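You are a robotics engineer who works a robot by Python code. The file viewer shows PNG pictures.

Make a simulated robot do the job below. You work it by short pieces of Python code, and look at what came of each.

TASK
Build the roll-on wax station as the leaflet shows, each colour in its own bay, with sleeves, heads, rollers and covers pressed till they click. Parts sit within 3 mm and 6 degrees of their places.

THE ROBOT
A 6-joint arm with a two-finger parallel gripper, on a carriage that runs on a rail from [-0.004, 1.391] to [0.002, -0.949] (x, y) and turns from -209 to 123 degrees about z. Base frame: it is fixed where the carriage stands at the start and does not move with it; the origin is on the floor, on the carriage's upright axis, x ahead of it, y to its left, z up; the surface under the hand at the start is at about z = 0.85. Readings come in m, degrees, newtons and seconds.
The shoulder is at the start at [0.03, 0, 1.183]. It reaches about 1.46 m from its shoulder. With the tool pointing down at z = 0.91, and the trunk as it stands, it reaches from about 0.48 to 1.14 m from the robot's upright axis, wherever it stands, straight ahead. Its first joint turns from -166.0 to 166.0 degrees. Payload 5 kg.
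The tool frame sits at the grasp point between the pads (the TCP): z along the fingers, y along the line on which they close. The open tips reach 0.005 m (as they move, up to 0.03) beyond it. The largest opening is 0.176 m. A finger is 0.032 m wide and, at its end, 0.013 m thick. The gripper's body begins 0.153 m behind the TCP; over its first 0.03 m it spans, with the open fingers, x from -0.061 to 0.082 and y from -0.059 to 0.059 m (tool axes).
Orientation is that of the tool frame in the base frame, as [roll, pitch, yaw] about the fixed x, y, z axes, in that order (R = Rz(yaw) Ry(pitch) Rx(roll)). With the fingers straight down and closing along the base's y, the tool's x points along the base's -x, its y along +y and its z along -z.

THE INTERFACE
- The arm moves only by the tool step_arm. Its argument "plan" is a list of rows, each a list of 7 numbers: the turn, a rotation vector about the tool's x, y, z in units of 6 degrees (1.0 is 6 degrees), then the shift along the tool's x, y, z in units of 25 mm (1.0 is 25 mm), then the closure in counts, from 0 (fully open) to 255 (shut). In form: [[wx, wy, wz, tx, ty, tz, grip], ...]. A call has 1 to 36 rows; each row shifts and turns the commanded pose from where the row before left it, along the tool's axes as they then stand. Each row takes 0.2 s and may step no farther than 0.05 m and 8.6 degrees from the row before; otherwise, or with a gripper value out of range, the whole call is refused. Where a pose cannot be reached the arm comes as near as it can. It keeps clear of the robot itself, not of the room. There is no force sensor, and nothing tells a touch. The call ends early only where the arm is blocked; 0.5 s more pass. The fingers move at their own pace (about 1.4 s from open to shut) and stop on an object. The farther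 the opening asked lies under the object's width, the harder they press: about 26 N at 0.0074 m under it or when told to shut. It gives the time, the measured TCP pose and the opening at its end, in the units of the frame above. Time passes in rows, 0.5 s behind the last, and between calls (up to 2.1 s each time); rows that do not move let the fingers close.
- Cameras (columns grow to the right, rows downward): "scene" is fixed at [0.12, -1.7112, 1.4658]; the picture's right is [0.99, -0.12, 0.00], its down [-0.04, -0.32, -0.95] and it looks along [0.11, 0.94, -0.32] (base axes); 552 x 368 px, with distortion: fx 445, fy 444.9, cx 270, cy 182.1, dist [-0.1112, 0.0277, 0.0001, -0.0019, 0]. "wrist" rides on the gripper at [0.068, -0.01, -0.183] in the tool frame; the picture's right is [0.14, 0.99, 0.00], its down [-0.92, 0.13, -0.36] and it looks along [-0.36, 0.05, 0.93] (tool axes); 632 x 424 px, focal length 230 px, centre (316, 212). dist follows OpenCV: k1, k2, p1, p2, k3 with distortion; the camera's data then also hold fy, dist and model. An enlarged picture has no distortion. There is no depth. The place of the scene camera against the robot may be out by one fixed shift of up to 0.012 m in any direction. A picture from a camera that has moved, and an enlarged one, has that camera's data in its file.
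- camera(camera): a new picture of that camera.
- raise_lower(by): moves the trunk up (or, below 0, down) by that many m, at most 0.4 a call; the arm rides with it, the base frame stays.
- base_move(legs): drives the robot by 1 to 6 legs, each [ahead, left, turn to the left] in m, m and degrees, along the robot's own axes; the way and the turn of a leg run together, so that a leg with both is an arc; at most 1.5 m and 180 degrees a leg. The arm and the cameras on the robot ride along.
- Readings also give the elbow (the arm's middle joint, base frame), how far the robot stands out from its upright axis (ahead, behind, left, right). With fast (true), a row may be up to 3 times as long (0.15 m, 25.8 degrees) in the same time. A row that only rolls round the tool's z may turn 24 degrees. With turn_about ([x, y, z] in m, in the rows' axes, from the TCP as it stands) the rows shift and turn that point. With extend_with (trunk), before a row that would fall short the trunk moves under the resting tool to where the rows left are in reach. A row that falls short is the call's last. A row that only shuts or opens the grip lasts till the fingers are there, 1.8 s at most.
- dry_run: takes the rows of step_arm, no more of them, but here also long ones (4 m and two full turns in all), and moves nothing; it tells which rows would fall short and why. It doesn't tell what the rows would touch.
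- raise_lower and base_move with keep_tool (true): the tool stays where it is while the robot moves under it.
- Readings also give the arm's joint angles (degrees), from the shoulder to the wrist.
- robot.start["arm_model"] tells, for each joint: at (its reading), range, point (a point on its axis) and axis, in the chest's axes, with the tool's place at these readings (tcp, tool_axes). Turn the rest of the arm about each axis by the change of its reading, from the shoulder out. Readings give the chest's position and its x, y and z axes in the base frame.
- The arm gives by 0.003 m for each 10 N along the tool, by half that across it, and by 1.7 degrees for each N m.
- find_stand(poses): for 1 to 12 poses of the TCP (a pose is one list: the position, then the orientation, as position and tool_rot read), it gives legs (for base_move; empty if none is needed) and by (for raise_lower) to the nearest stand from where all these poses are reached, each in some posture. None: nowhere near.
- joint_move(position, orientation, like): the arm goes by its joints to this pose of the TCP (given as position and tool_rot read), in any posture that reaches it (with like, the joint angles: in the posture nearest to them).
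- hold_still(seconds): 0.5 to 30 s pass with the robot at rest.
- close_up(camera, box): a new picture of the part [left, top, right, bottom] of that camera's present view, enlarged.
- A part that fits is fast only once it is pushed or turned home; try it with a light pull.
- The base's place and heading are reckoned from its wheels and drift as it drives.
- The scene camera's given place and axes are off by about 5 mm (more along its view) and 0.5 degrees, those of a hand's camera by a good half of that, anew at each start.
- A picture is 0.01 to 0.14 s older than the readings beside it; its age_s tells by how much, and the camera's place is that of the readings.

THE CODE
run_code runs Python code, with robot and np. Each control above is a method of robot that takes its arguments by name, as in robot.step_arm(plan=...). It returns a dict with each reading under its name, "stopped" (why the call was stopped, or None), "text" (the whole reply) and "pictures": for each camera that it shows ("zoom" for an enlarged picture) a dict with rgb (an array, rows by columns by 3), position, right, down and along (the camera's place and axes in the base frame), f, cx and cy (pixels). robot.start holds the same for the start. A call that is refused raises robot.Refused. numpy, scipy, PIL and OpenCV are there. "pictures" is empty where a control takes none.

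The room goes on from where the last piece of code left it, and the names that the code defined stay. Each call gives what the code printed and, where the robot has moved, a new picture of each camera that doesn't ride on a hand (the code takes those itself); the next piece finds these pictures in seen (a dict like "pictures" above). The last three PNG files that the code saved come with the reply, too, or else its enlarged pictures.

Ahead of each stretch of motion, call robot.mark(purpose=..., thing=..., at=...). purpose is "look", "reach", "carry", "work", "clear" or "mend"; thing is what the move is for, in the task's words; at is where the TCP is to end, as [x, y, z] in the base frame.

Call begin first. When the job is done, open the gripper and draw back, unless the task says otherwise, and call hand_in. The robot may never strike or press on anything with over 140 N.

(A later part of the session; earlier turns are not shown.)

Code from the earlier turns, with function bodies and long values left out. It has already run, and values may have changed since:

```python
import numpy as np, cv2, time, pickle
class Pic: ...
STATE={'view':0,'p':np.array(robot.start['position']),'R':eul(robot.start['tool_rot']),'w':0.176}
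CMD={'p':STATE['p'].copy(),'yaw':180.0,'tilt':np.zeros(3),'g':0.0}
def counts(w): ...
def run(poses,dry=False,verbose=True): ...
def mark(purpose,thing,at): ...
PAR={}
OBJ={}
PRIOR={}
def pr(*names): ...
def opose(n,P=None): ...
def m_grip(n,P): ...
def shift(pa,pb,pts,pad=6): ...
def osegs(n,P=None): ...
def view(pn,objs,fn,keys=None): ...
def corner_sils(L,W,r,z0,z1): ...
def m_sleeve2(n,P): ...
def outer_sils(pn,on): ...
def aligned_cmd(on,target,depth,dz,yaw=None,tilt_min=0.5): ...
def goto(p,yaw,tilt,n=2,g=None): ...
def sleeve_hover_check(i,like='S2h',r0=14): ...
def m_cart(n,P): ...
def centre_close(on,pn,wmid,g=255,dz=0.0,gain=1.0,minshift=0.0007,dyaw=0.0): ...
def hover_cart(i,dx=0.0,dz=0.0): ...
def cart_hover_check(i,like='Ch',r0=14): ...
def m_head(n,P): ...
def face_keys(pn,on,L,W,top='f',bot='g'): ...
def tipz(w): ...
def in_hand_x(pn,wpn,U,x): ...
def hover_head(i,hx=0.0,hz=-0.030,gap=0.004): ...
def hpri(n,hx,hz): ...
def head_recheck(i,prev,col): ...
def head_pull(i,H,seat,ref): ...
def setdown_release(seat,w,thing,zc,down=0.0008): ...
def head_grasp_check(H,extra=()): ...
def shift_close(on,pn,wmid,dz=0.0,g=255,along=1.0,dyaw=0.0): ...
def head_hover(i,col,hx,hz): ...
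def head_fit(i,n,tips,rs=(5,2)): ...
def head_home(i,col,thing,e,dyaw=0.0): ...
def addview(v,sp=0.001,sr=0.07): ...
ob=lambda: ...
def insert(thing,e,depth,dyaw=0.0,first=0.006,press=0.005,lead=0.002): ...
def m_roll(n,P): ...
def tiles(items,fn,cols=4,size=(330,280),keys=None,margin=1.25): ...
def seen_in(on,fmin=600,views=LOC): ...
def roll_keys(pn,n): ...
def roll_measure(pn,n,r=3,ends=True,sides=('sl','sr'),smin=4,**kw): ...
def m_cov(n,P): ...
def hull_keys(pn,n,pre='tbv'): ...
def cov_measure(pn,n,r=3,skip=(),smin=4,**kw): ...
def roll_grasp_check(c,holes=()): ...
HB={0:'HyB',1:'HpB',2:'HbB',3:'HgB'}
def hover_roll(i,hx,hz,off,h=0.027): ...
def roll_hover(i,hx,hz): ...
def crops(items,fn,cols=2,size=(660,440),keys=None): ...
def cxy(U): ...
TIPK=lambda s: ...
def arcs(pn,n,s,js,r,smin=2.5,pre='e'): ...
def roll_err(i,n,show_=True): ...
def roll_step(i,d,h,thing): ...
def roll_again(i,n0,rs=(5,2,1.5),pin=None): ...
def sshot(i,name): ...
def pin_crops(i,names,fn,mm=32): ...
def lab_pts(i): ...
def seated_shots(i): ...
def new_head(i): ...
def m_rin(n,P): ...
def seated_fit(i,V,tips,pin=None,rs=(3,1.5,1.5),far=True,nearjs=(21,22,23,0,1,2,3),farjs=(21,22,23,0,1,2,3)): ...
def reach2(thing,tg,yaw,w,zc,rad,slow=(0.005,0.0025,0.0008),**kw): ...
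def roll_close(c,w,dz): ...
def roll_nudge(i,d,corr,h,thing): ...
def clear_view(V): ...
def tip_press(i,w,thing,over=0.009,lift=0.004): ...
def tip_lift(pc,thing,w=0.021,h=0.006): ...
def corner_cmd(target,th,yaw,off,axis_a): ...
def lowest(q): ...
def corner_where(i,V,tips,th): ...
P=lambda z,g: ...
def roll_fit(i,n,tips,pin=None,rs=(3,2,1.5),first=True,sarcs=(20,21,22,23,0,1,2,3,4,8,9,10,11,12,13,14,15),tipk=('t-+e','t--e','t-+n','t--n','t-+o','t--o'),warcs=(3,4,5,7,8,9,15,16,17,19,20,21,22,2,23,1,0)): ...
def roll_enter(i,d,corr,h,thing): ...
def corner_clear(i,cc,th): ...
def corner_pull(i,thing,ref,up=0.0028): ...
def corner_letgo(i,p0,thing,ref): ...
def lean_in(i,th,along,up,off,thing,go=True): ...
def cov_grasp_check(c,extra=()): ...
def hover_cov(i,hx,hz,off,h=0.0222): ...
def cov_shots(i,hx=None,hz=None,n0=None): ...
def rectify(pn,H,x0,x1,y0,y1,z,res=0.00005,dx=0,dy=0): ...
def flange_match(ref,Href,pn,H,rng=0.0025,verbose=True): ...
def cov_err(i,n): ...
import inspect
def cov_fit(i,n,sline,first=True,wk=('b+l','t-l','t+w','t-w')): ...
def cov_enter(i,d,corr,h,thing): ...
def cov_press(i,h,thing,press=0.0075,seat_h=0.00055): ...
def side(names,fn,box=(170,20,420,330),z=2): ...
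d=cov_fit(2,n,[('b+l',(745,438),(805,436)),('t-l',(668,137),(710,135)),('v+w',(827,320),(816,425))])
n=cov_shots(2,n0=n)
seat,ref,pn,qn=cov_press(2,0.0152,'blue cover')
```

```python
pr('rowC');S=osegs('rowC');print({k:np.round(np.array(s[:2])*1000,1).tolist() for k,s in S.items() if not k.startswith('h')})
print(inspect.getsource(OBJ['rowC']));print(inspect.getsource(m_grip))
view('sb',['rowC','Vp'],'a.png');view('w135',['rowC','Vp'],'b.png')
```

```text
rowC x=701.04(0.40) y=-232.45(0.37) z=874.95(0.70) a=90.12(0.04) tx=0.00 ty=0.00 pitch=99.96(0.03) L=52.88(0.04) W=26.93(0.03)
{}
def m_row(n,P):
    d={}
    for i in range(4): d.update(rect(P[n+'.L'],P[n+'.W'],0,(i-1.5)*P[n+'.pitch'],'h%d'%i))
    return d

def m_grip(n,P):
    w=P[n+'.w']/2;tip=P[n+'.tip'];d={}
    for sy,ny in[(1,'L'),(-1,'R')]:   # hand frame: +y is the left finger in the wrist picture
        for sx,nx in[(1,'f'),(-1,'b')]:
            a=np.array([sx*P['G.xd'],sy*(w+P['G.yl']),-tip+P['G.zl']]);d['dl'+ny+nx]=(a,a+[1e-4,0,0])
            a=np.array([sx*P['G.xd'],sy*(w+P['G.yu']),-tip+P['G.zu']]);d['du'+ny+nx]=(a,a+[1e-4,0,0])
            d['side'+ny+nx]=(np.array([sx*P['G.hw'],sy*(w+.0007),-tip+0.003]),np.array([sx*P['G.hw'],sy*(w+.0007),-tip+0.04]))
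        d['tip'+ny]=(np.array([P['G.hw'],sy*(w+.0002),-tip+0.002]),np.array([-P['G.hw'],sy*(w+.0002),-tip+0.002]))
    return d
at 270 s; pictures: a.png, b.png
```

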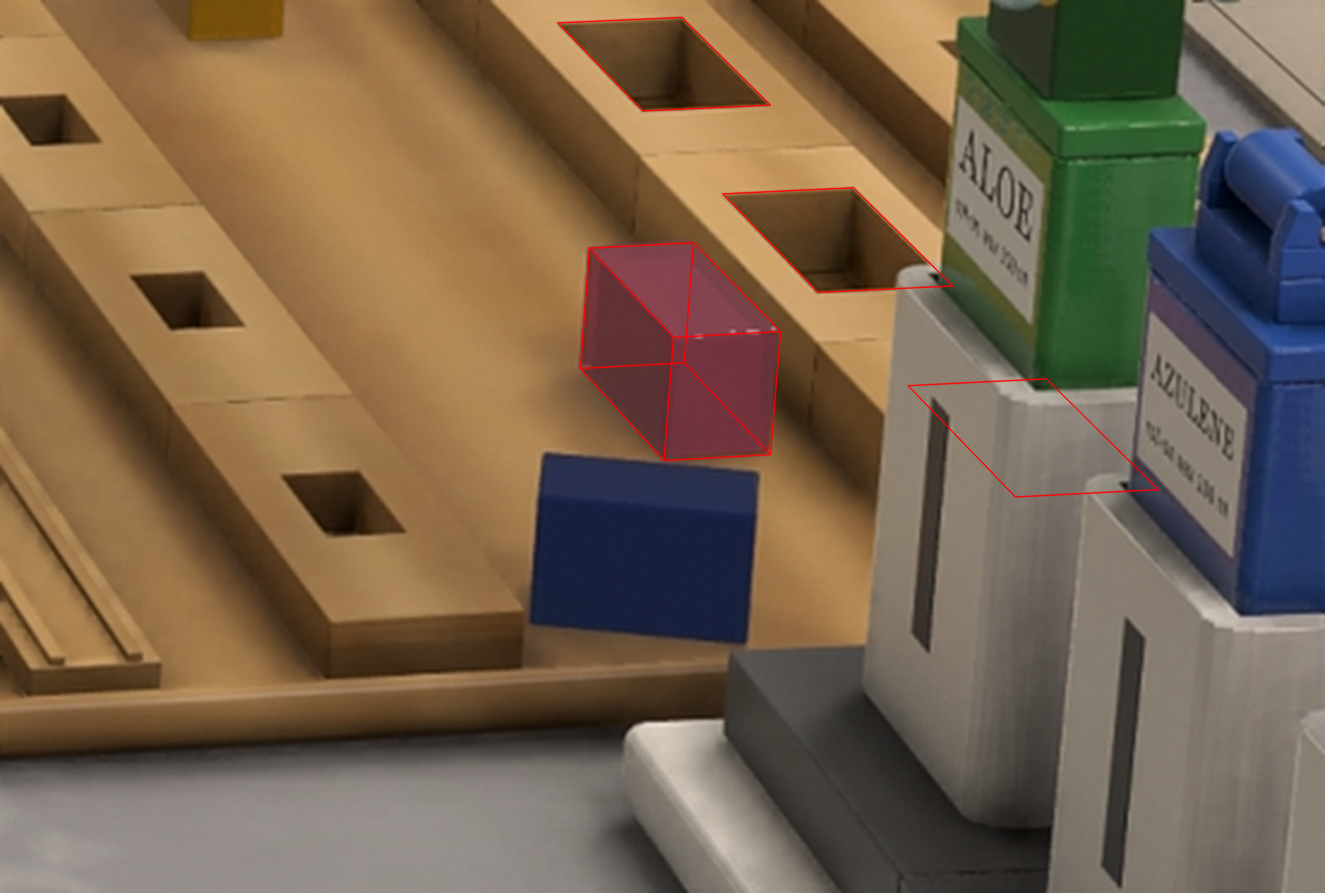

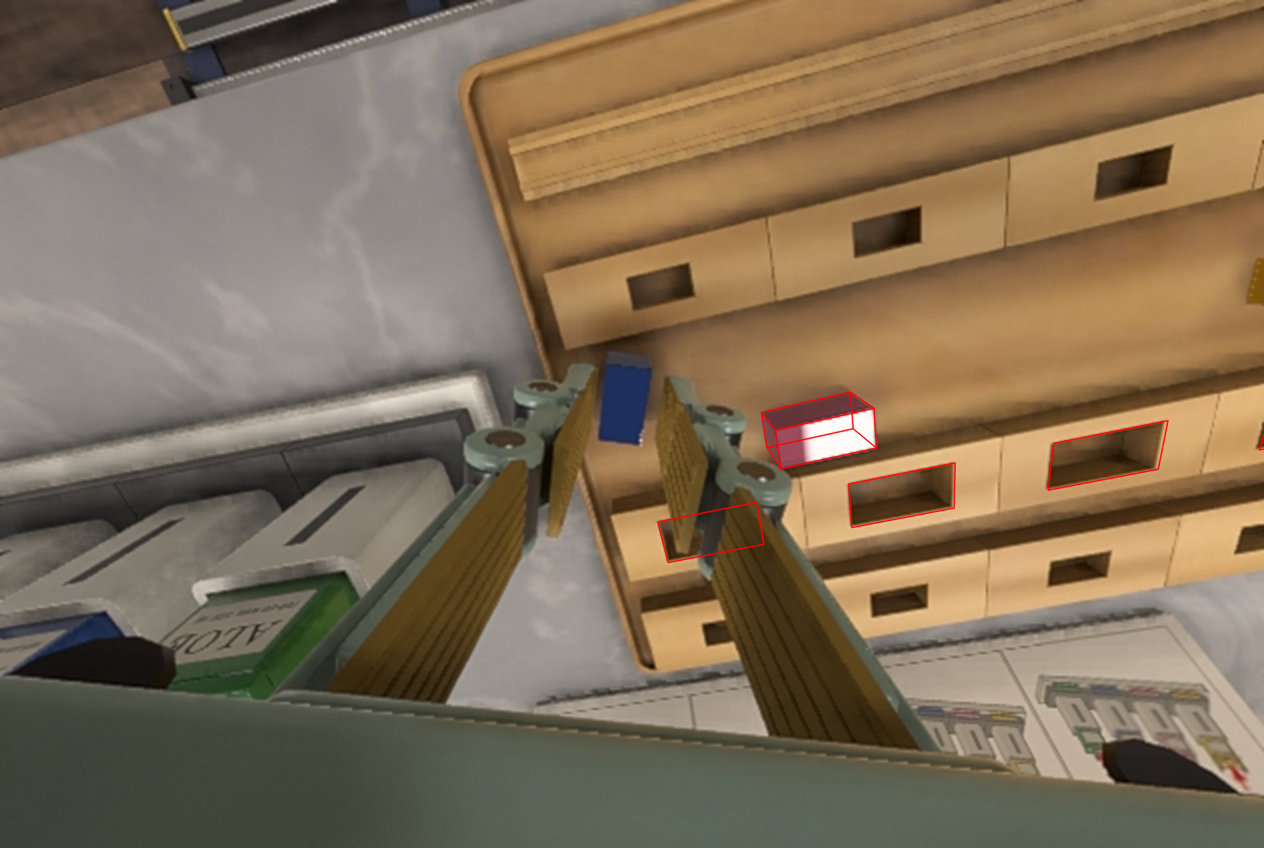

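```python
setdown_release(seat,0.029,'blue cover',1.075)
t=opose('Vp')[0];tg=np.r_[t[:2],0.8766+tipz(0.029)]-[0.0006,-0.0012,-0.0002]
reach2('pink cover',tg,270.9-0.3,0.029,1.080,rad=(0.012,0.11),slow=(0.004,0.001))
sshot(2,'done2');print('blue cartridge vs before',shift(ref,'done2',lab_pts(2),pad=2))
cov_grasp_check('p',[('rowC','h0')])
```

```text
v141 t=271.5 stopped: None pos [ 0.6364 -0.6203  1.0444] meas-cmd mm [ 1.8 -1.5 -1.8] rot err [ 0.1 -0.   0.3] w 0.0291 j [45.7, 42.3, 0.0, 86.0, 0.1, 51.8, -133.7] chest [0.0001, 0.0, 1.1828]
v142 t=274.8 stopped: None pos [ 0.6572 -0.3204  0.9055] meas-cmd mm [ 1.4 -1.  -0.8] rot err [-0.2 -0.   0.1] w 0.0291 j [27.0, 40.9, 0.0, 113.7, -0.3, 25.2, -117.4] chest [0.0, 0.0, 1.1828]
blue cartridge vs before (array([ 0.53, -0.25]), 0.9)
n 8 median px 0.09 rms 0.39 bad []
['t+w', 't-w', 't+l', 'b-l']
w142 tool [ 656.7 -320.5  905.9] minus cmd [ 0.9 -1.1 -0.5] rot [-0.1  -0.21  0.06]
Vp in hand frame mm [  0.   -0.4 -24.1] yaw -179.76 tilt [-0.21  0.1 ]
at 275 s; pictures: scene, b.png, a.png, c.png
```

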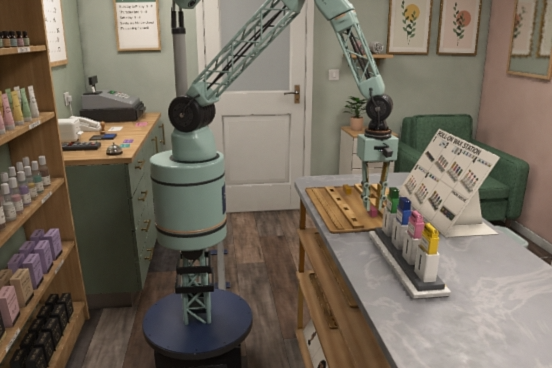

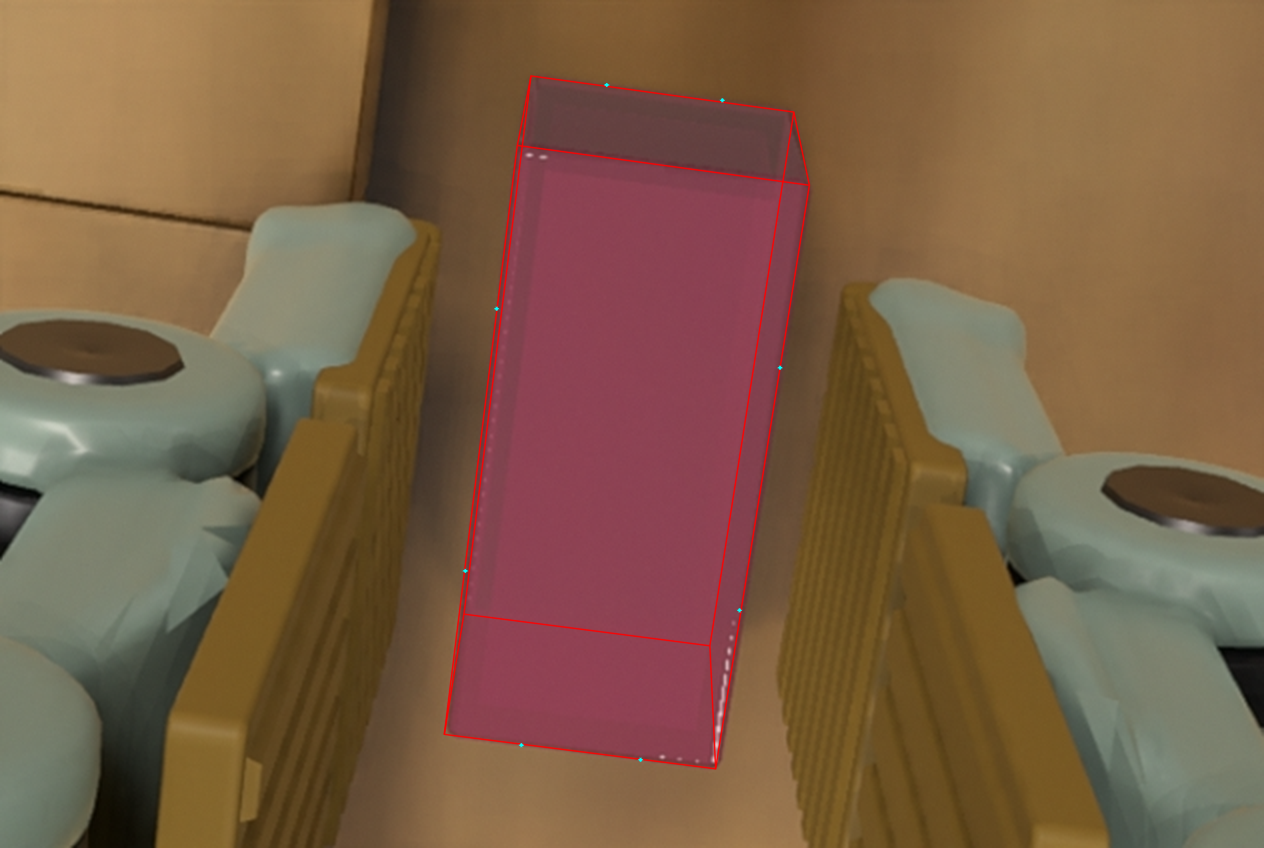

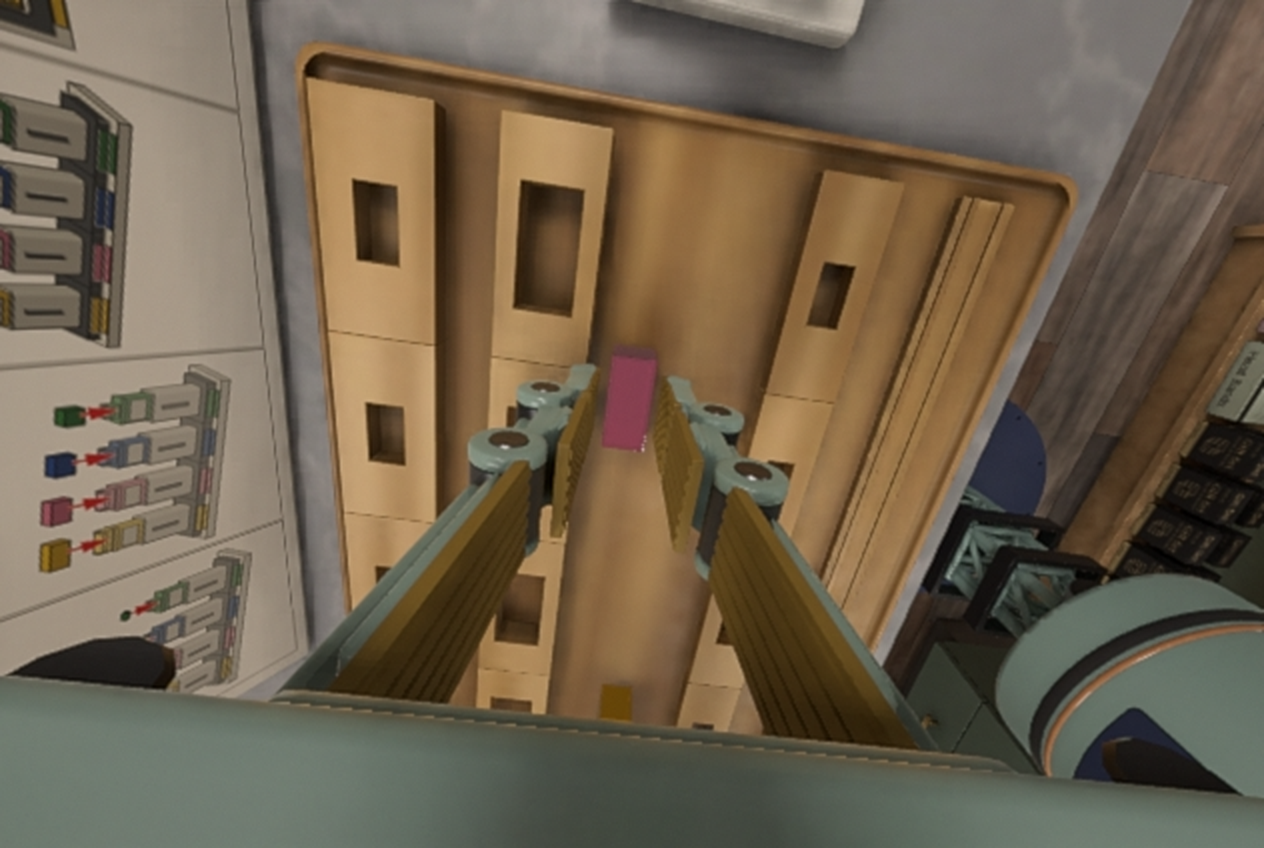

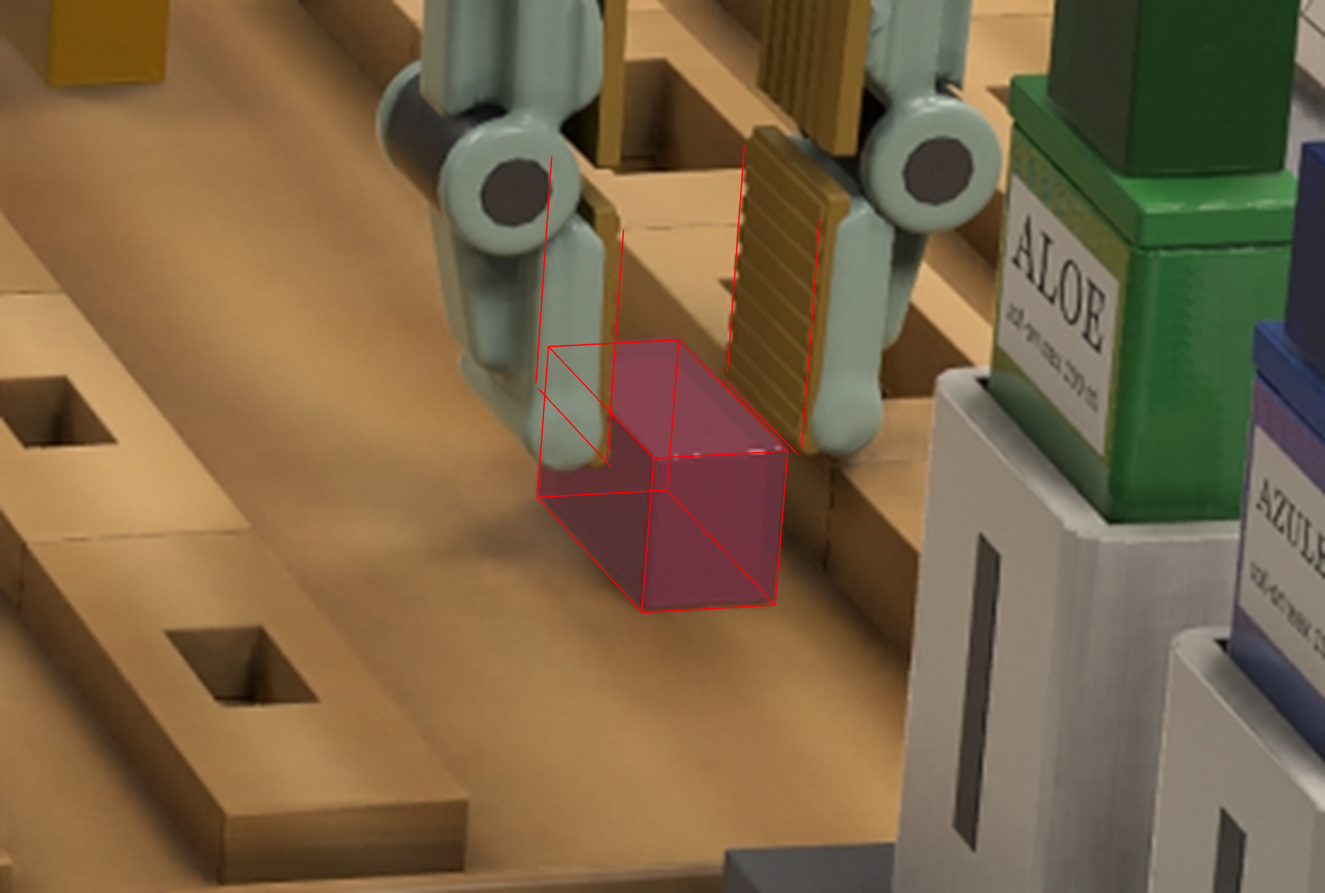

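```python
mark('reach','pink cover',CMD['p']-[0,0,0.002])
p=CMD['p'].copy();T=CMD['tilt'].copy();y=CMD['yaw']
run([(p-[0.0001,0,0.0005],y,T,counts(0.0235)),(p-[0.0002,0,0.0018],y,T,counts(0.0235)),(p-[0.0002,0,0.0018],y,T,counts(0.0235)),(p-[0.0002,0,0.0018],y,T,255.0)])
assert 0.019<STATE['w']<0.0225
hx,hz=-0.0001,-0.0220
pr(HB[1])
reach2('pink cover',hover_cov(1,hx,hz,(0.0019,-0.0019,0.0002)),PAR[HB[1]+'.a']+180-0.3,None,1.099,rad=(0.10,0.02),slow=(0.008,0.0045,0.0022,0.0007))
n=cov_shots(1,hx,hz)
```

```text
v143 t=276.2 stopped: None pos [ 0.6567 -0.3206  0.9034] meas-cmd mm [ 1.1 -1.2 -1.1] rot err [-0.2 -0.1  0.1] w 0.0211 j [27.0, 41.1, 0.0, 113.7, -0.3, 25.0, -117.4] chest [0.0001, 0.0, 1.1828]
HpB103 x=633.75(0.09) y=-708.68(0.08) z=1002.44(0.08) a=88.37(0.09) tx=0.05(0.12) ty=-0.19(0.25)
v144 t=280.6 stopped: None pos [ 0.6356 -0.7076  1.0695] meas-cmd mm [ 3.8 -0.7 -1.9] rot err [0.21 0.19 0.53] w 0.0211 j [49.5, 46.4, 0.0, 73.4, -0.1, 60.4, -137.9] chest [0.0002, -0.0001, 1.1828]
at 281 s; pictures: scene, b.png, c.png
```

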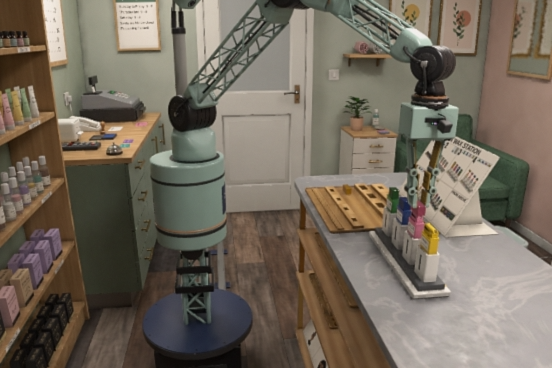

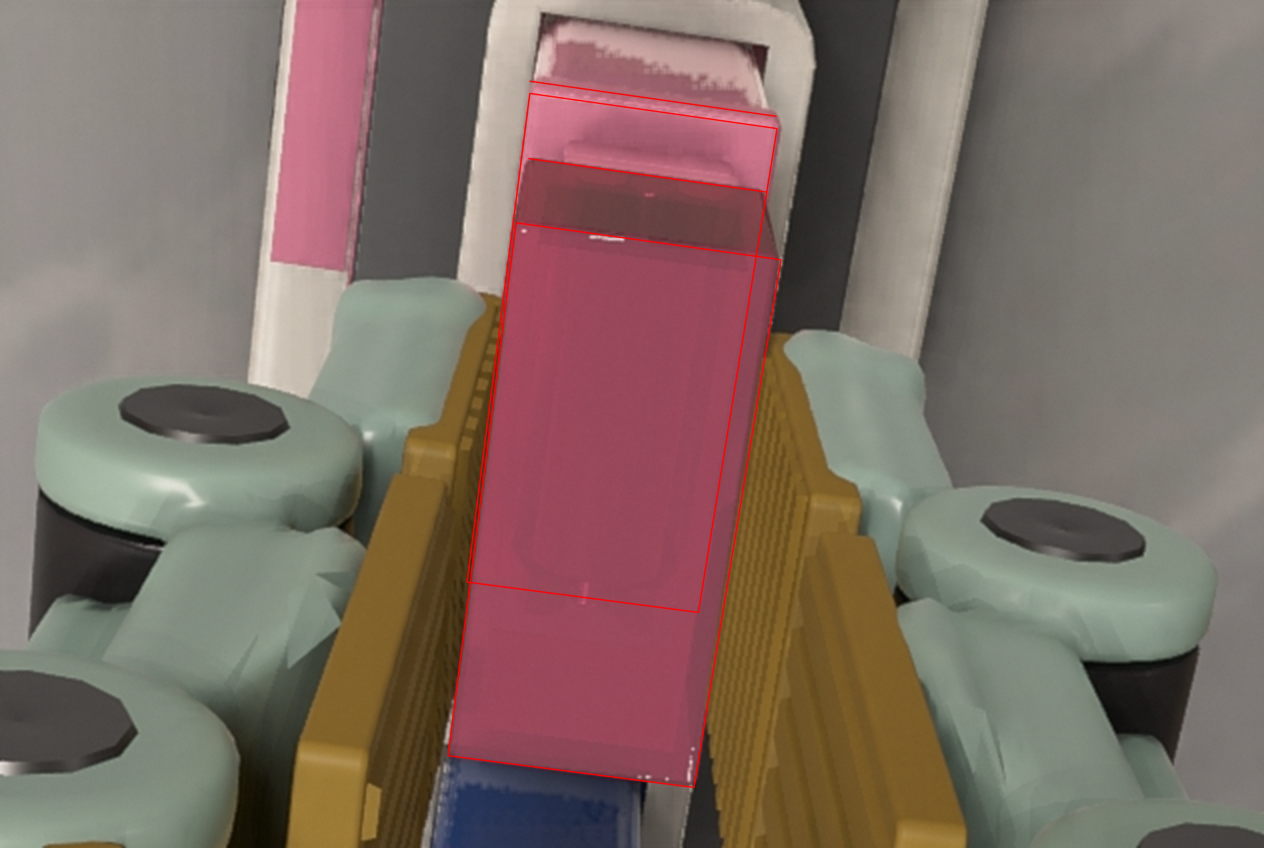

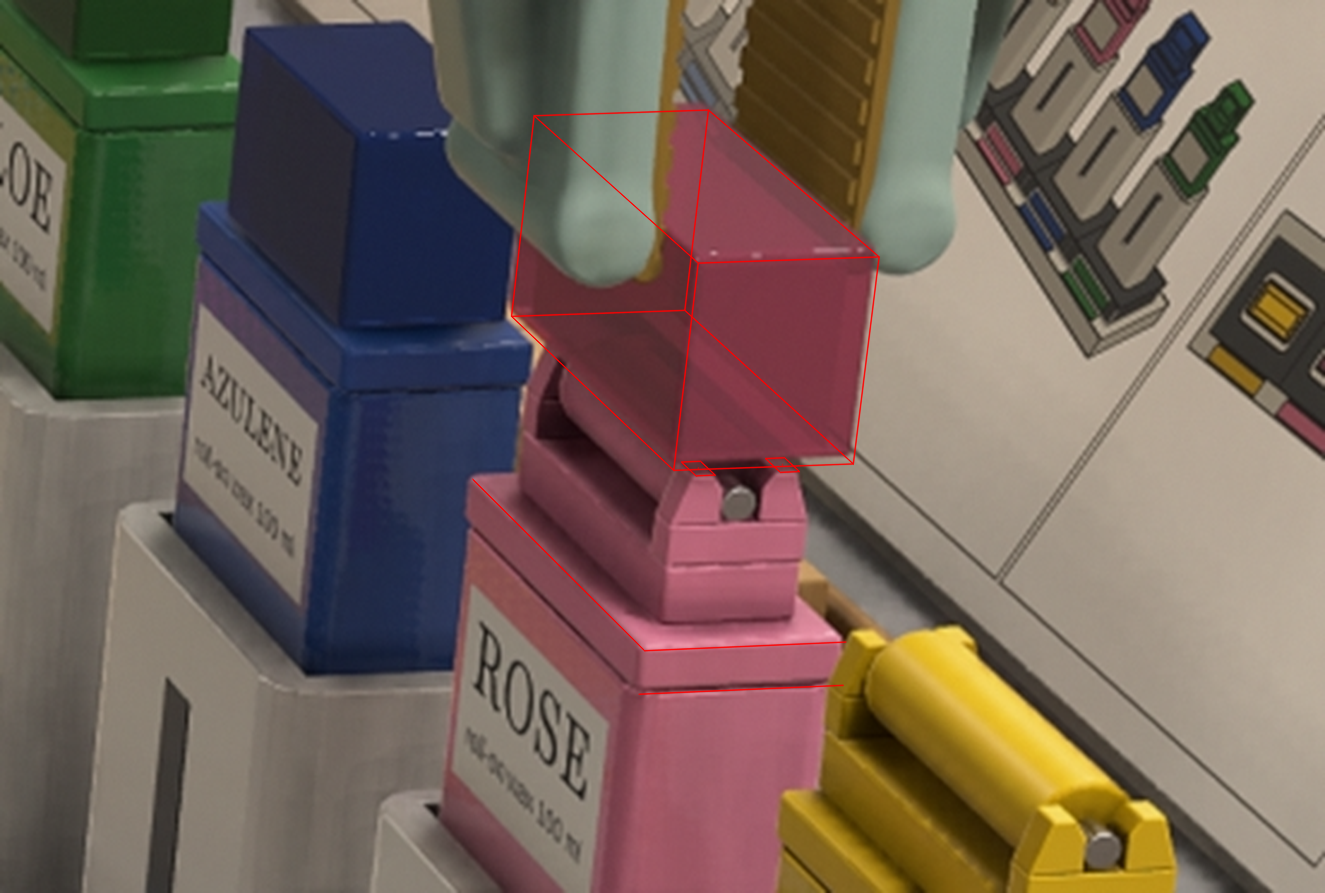

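```python
d=cov_fit(1,n,[('b+l',(790,458),(842,456)),('t-l',(678,105),(702,104)),('v+w',(870,290),(853,440))])
```

```text
[('f-l', 0.91, [0.0, 0.15]), ('f-w', 0.78, [0.0, -0.1])]
n 13 median px 0.09 rms 0.26 bad []
['t+w', 't-l', 't-w', 'b+l', 'i-l', 'f-l', 'g-l', 'v-l']
Vp144 x=-0.03(0.12) y=-0.05(0.03) z=-21.70(0.24) a=-0.12(0.15) tx=0.37(0.40) ty=-0.38(0.22)
HpB144 x=633.54(0.14) y=-708.69(0.09) z=1002.43(0.12) a=88.41(0.23) tx=-0.02(0.26) ty=-0.03(0.27)
w144 tool [ 634.1 -708.3 1070.7] minus cmd [ 2.3 -1.4 -0.7] rot [0.14 0.17 0.37]
cover mouth in head frame mm (along, across, up) [ 0.38 -0.57 21.58] yaw -0.08 lean [0.23 0.17]
at 281 s; pictures: a.png, b.png
```

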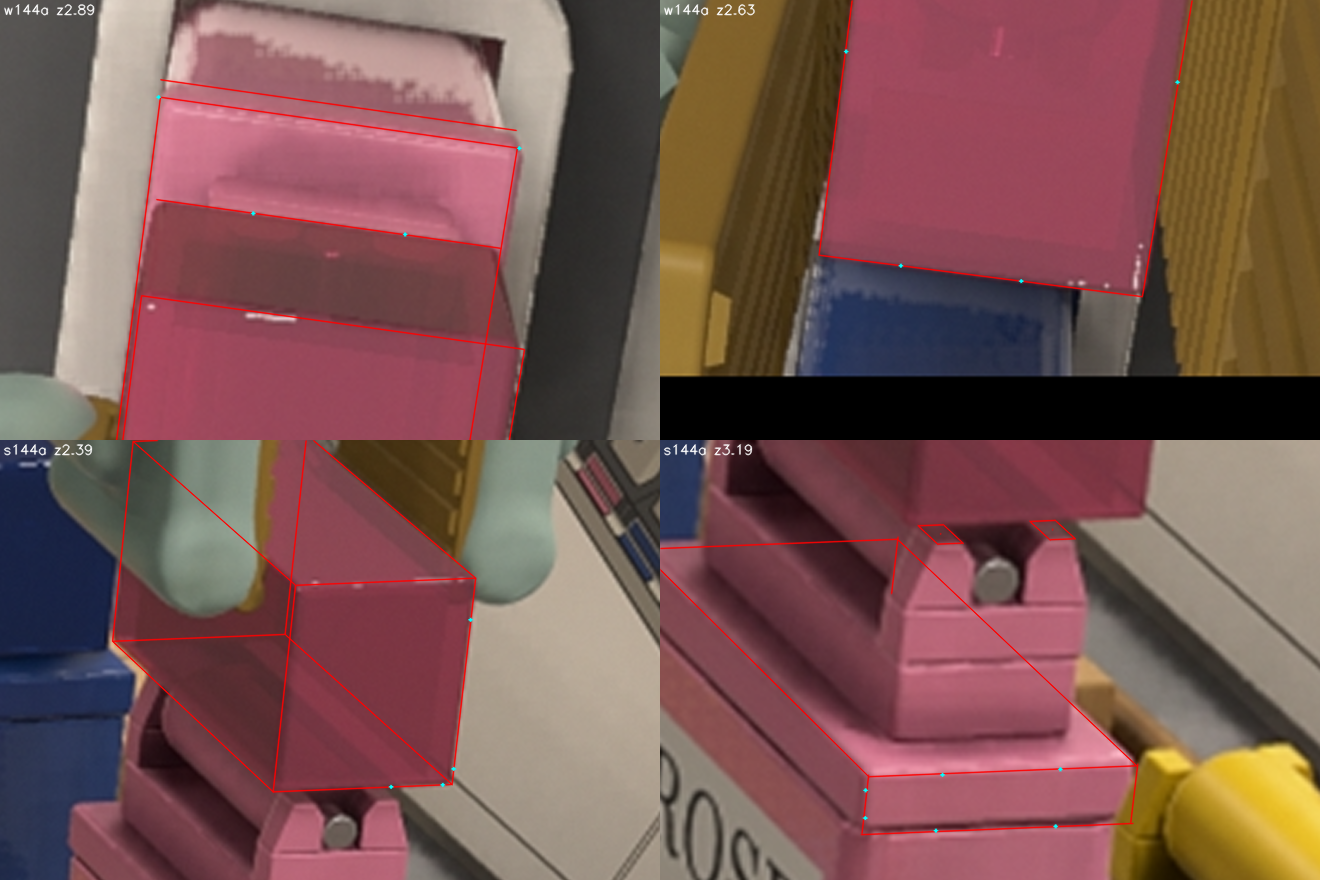

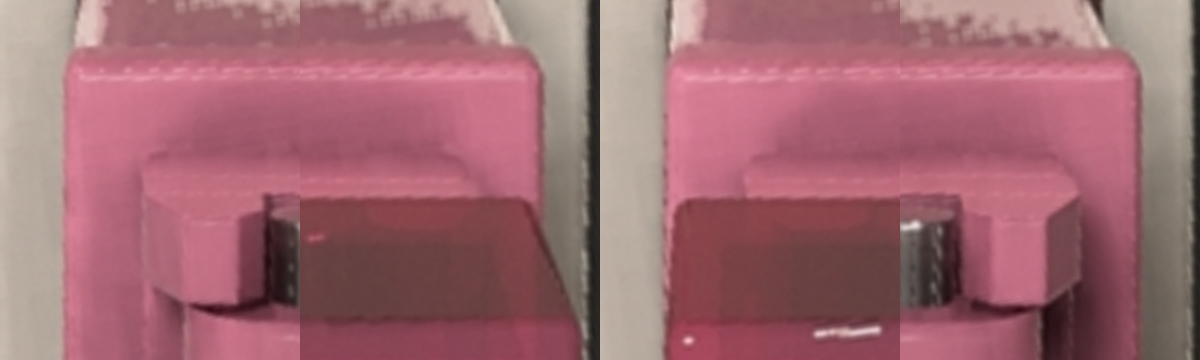

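```python
sshot(1,'e0')
cov_enter(1,d,(-0.0003,0.00038),0.0150,'pink cover')
n=cov_shots(1,n0=n);sshot(1,'e1');print('cartridge',shift('e0','e1',lab_pts(1),pad=2));side(['e0','e1'],'a.png')
```

```text
v145 t=281.9 stopped: None pos [ 0.6332 -0.7077  1.0645] meas-cmd mm [ 1.7 -0.5 -0.4] rot err [0.2  0.09 0.53] w 0.0211 j [49.5, 46.6, 0.0, 73.8, -0.1, 59.7, -138.0] chest [0.0001, 0.0, 1.1828]
cartridge (array([-0.  ,  0.01]), 1.0)
at 282 s; pictures: scene, b.png, c.png, a.png
```

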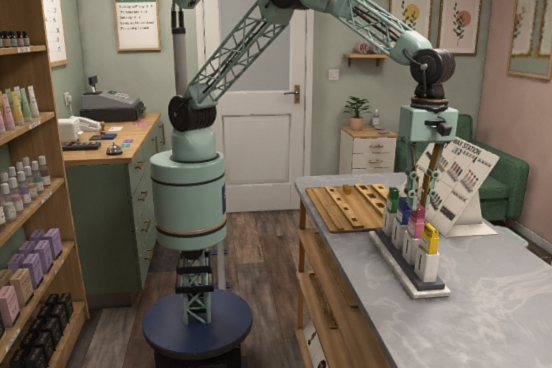

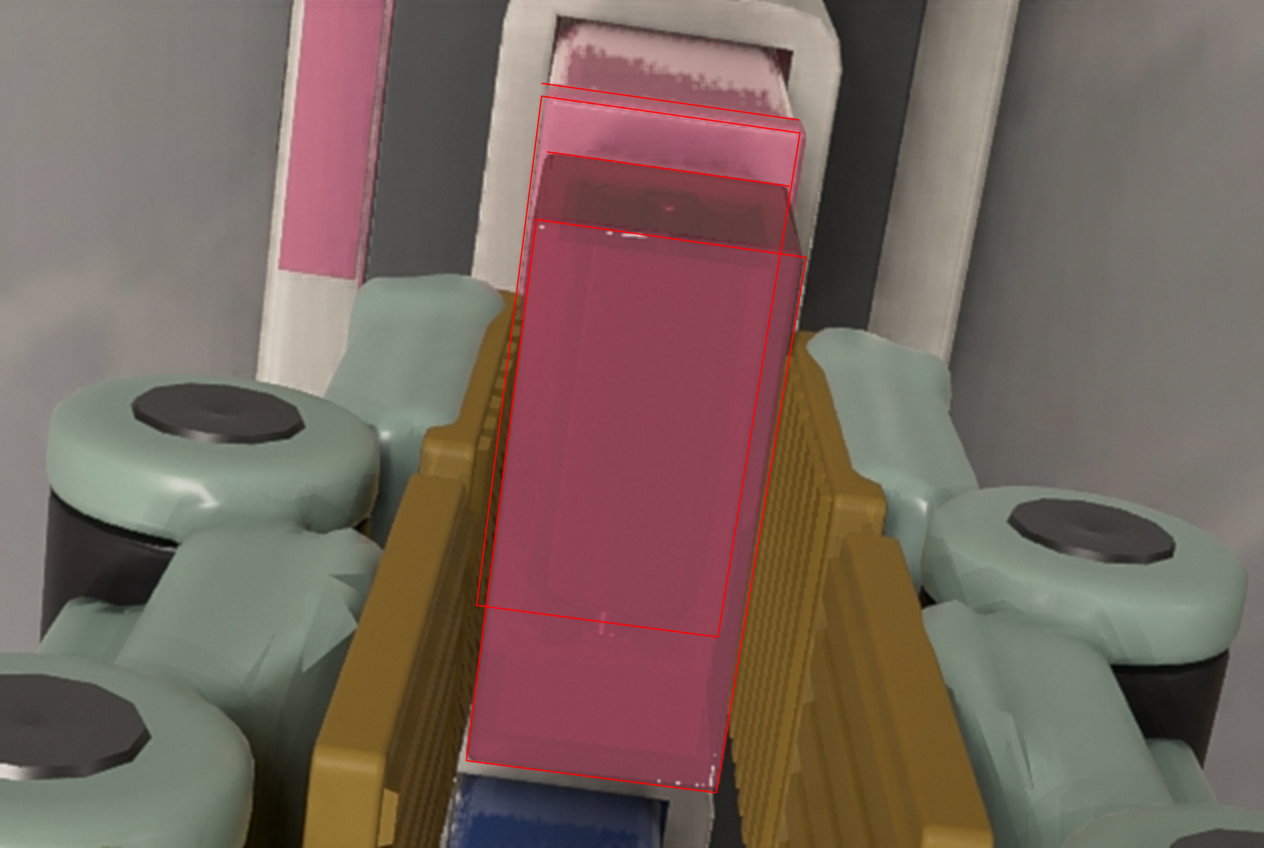

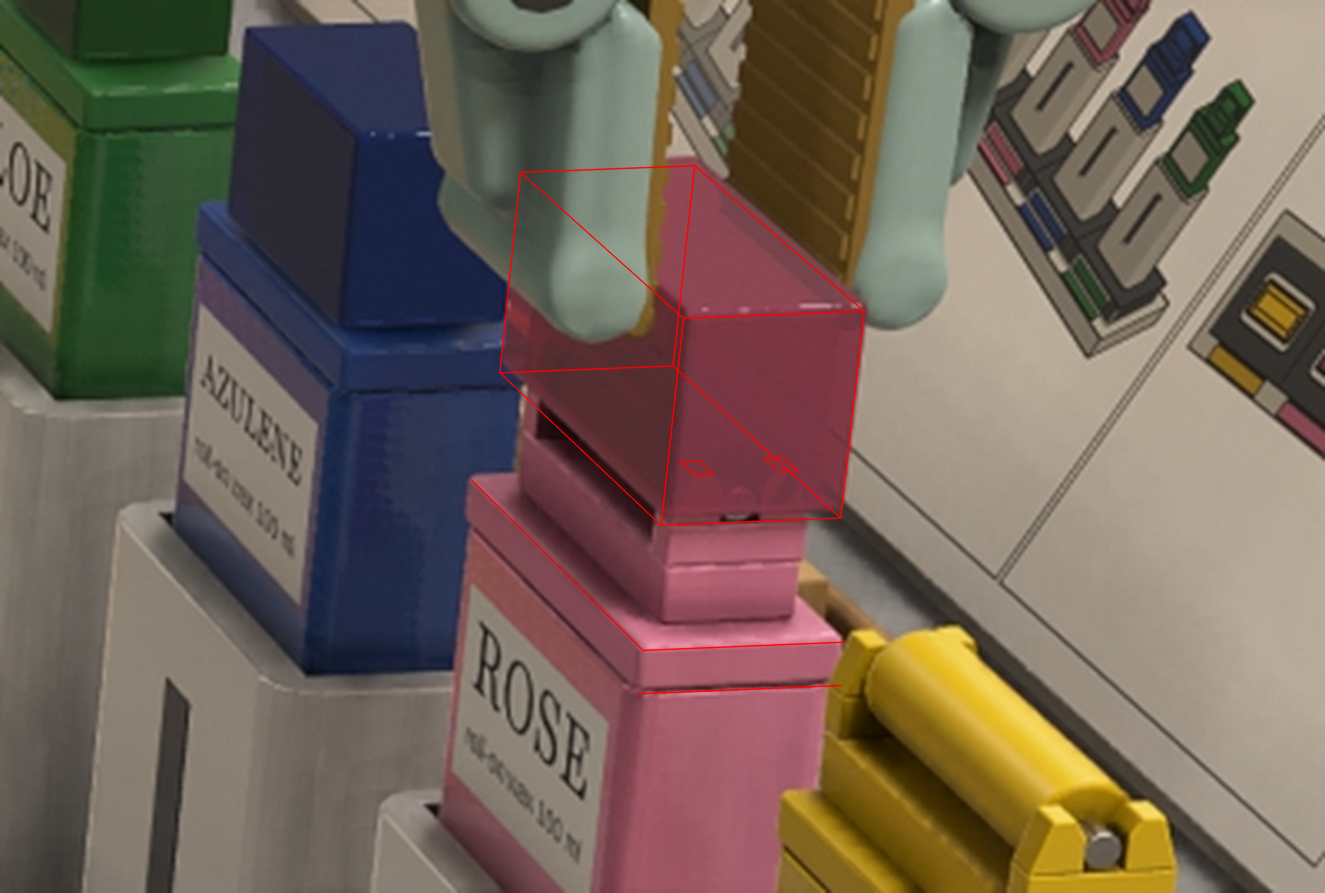

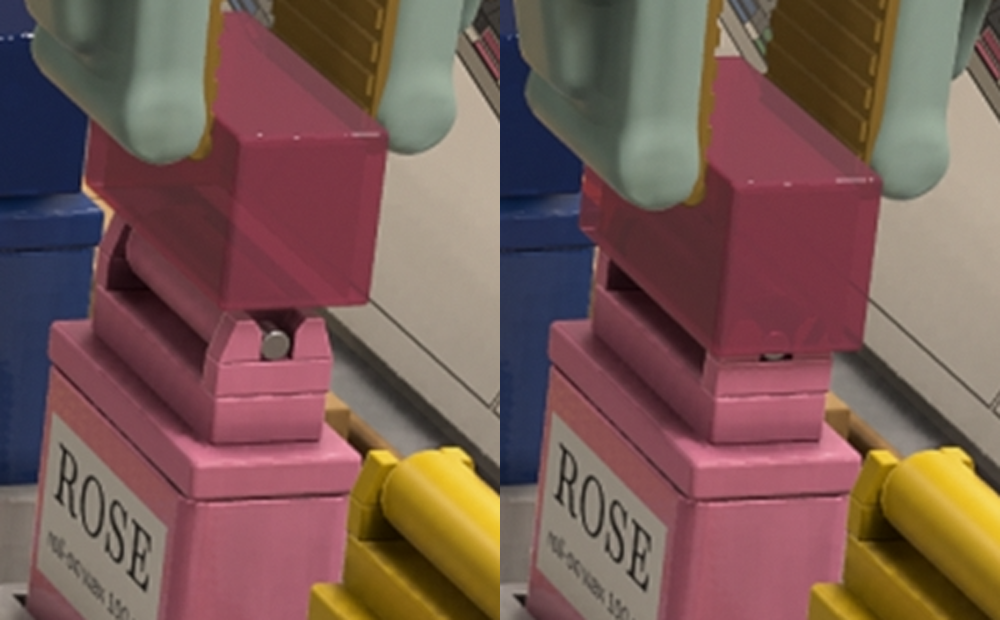

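```python
seat,ref,pn,qn=cov_press(1,0.0150,'pink cover');side([ref,pn,qn],'a.png')
```

```text
v146 t=283.3 stopped: None pos [ 0.6347 -0.708   1.049 ] meas-cmd mm [ 3.2 -0.8  6.1] rot err [0.01 0.2  0.63] w 0.0211 j [49.5, 47.3, 0.0, 74.4, -0.2, 58.4, -137.9] chest [-0.0004, 0.0005, 1.183]
v147 t=284.3 stopped: None pos [ 0.6345 -0.7076  1.053 ] meas-cmd mm [ 3.  -0.4 -0.9] rot err [0.1  0.1  0.53] w 0.0211 j [49.5, 47.1, 0.0, 74.3, -0.1, 58.7, -138.0] chest [0.0001, 0.0001, 1.1827]
cartridge: pressed (array([ 0.3 , -0.02]), 0.97) pulled (array([0.24, 2.45]), 0.97)
at 284 s; pictures: scene, a.png
```

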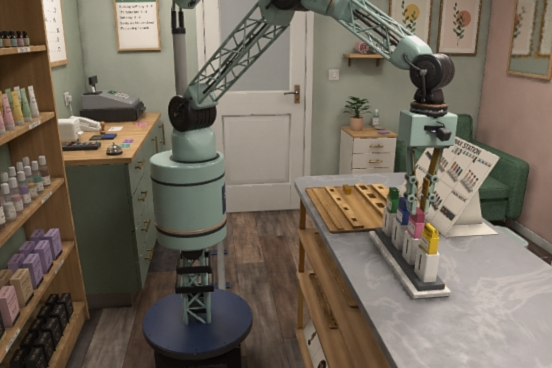

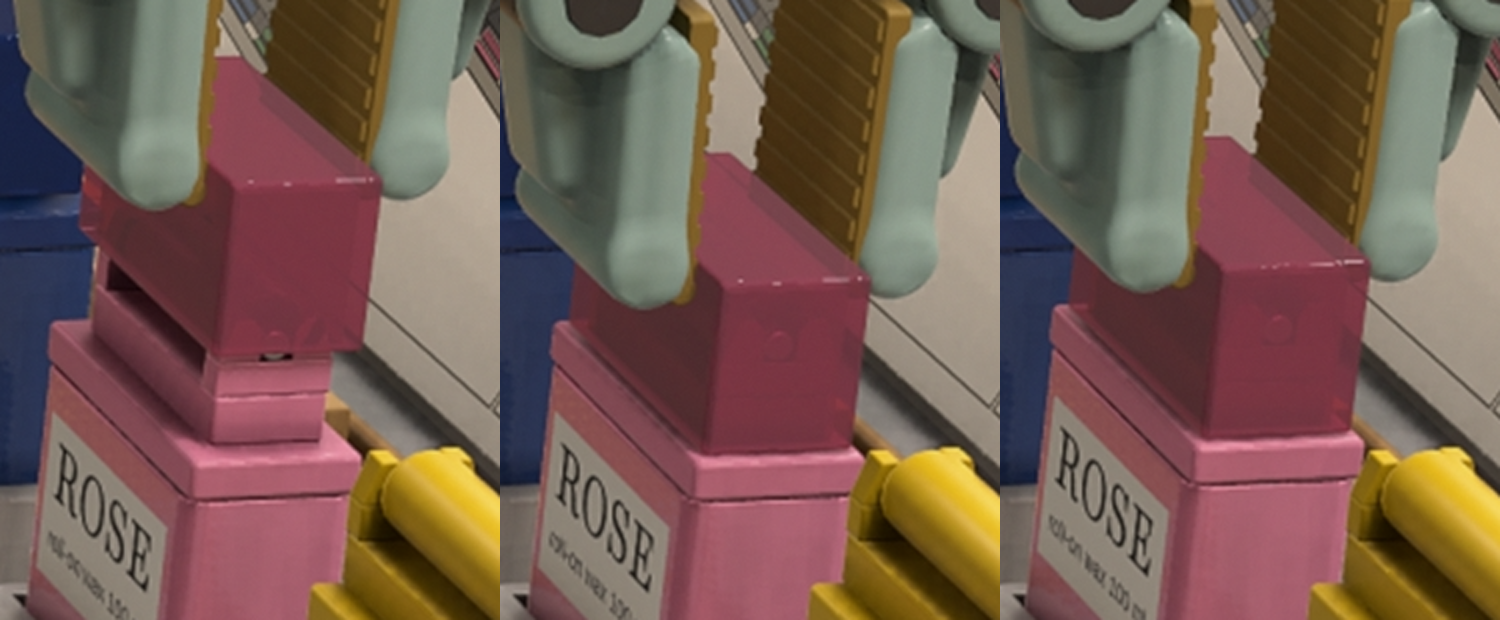

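```python
setdown_release(seat,0.031,'pink cover',1.08)
t=opose('Vy')[0];tg=np.r_[t[:2],0.8720+tipz(0.031)]-[0.0002,-0.0016,-0.0004]
reach2('yellow cover',tg,270.14-0.15,0.031,1.082,rad=(0.012,0.11),slow=(0.004,0.001))
sshot(1,'done1');print('pink cartridge vs before',shift(ref,'done1',lab_pts(1),pad=2))
cov_grasp_check('y',[('rowC','h2'),('rowH','h2')])
```

```text
v148 t=285.5 stopped: None pos [ 0.6336 -0.7081  1.0481] meas-cmd mm [ 2.1 -0.9 -1.5] rot err [0.1  0.1  0.53] w 0.0303 j [49.5, 47.3, 0.0, 74.5, -0.1, 58.5, -138.0] chest [0.0001, 0.0, 1.1828]
v149 t=290.6 stopped: None pos [ 0.632  -0.0814  0.9009] meas-cmd mm [-0.5 -0.3 -1.2] rot err [ 0.   -0.1   0.41] w 0.0303 j [7.8, 37.3, 0.0, 126.2, 0.5, 16.4, -98.7] chest [0.0003, 0.0, 1.1828]
pink cartridge vs before (array([-0.34,  0.23]), 0.94)
n 12 median px 0.2 rms 0.43 bad [('w149a', 'Vy', 't+w', [-1.9, 0.1])]
['t+w', 't-w', 't+l', 'b-l']
w149 tool [631.8 -82.4 901.4] minus cmd [-0.7 -1.3 -0.7] rot [ 0.05 -0.08  0.38]
Vy in hand frame mm [  0.3   0.9 -19.7] yaw 179.77 tilt [-0.08 -0.05]
at 291 s; pictures: scene, b.png, a.png, c.png
```

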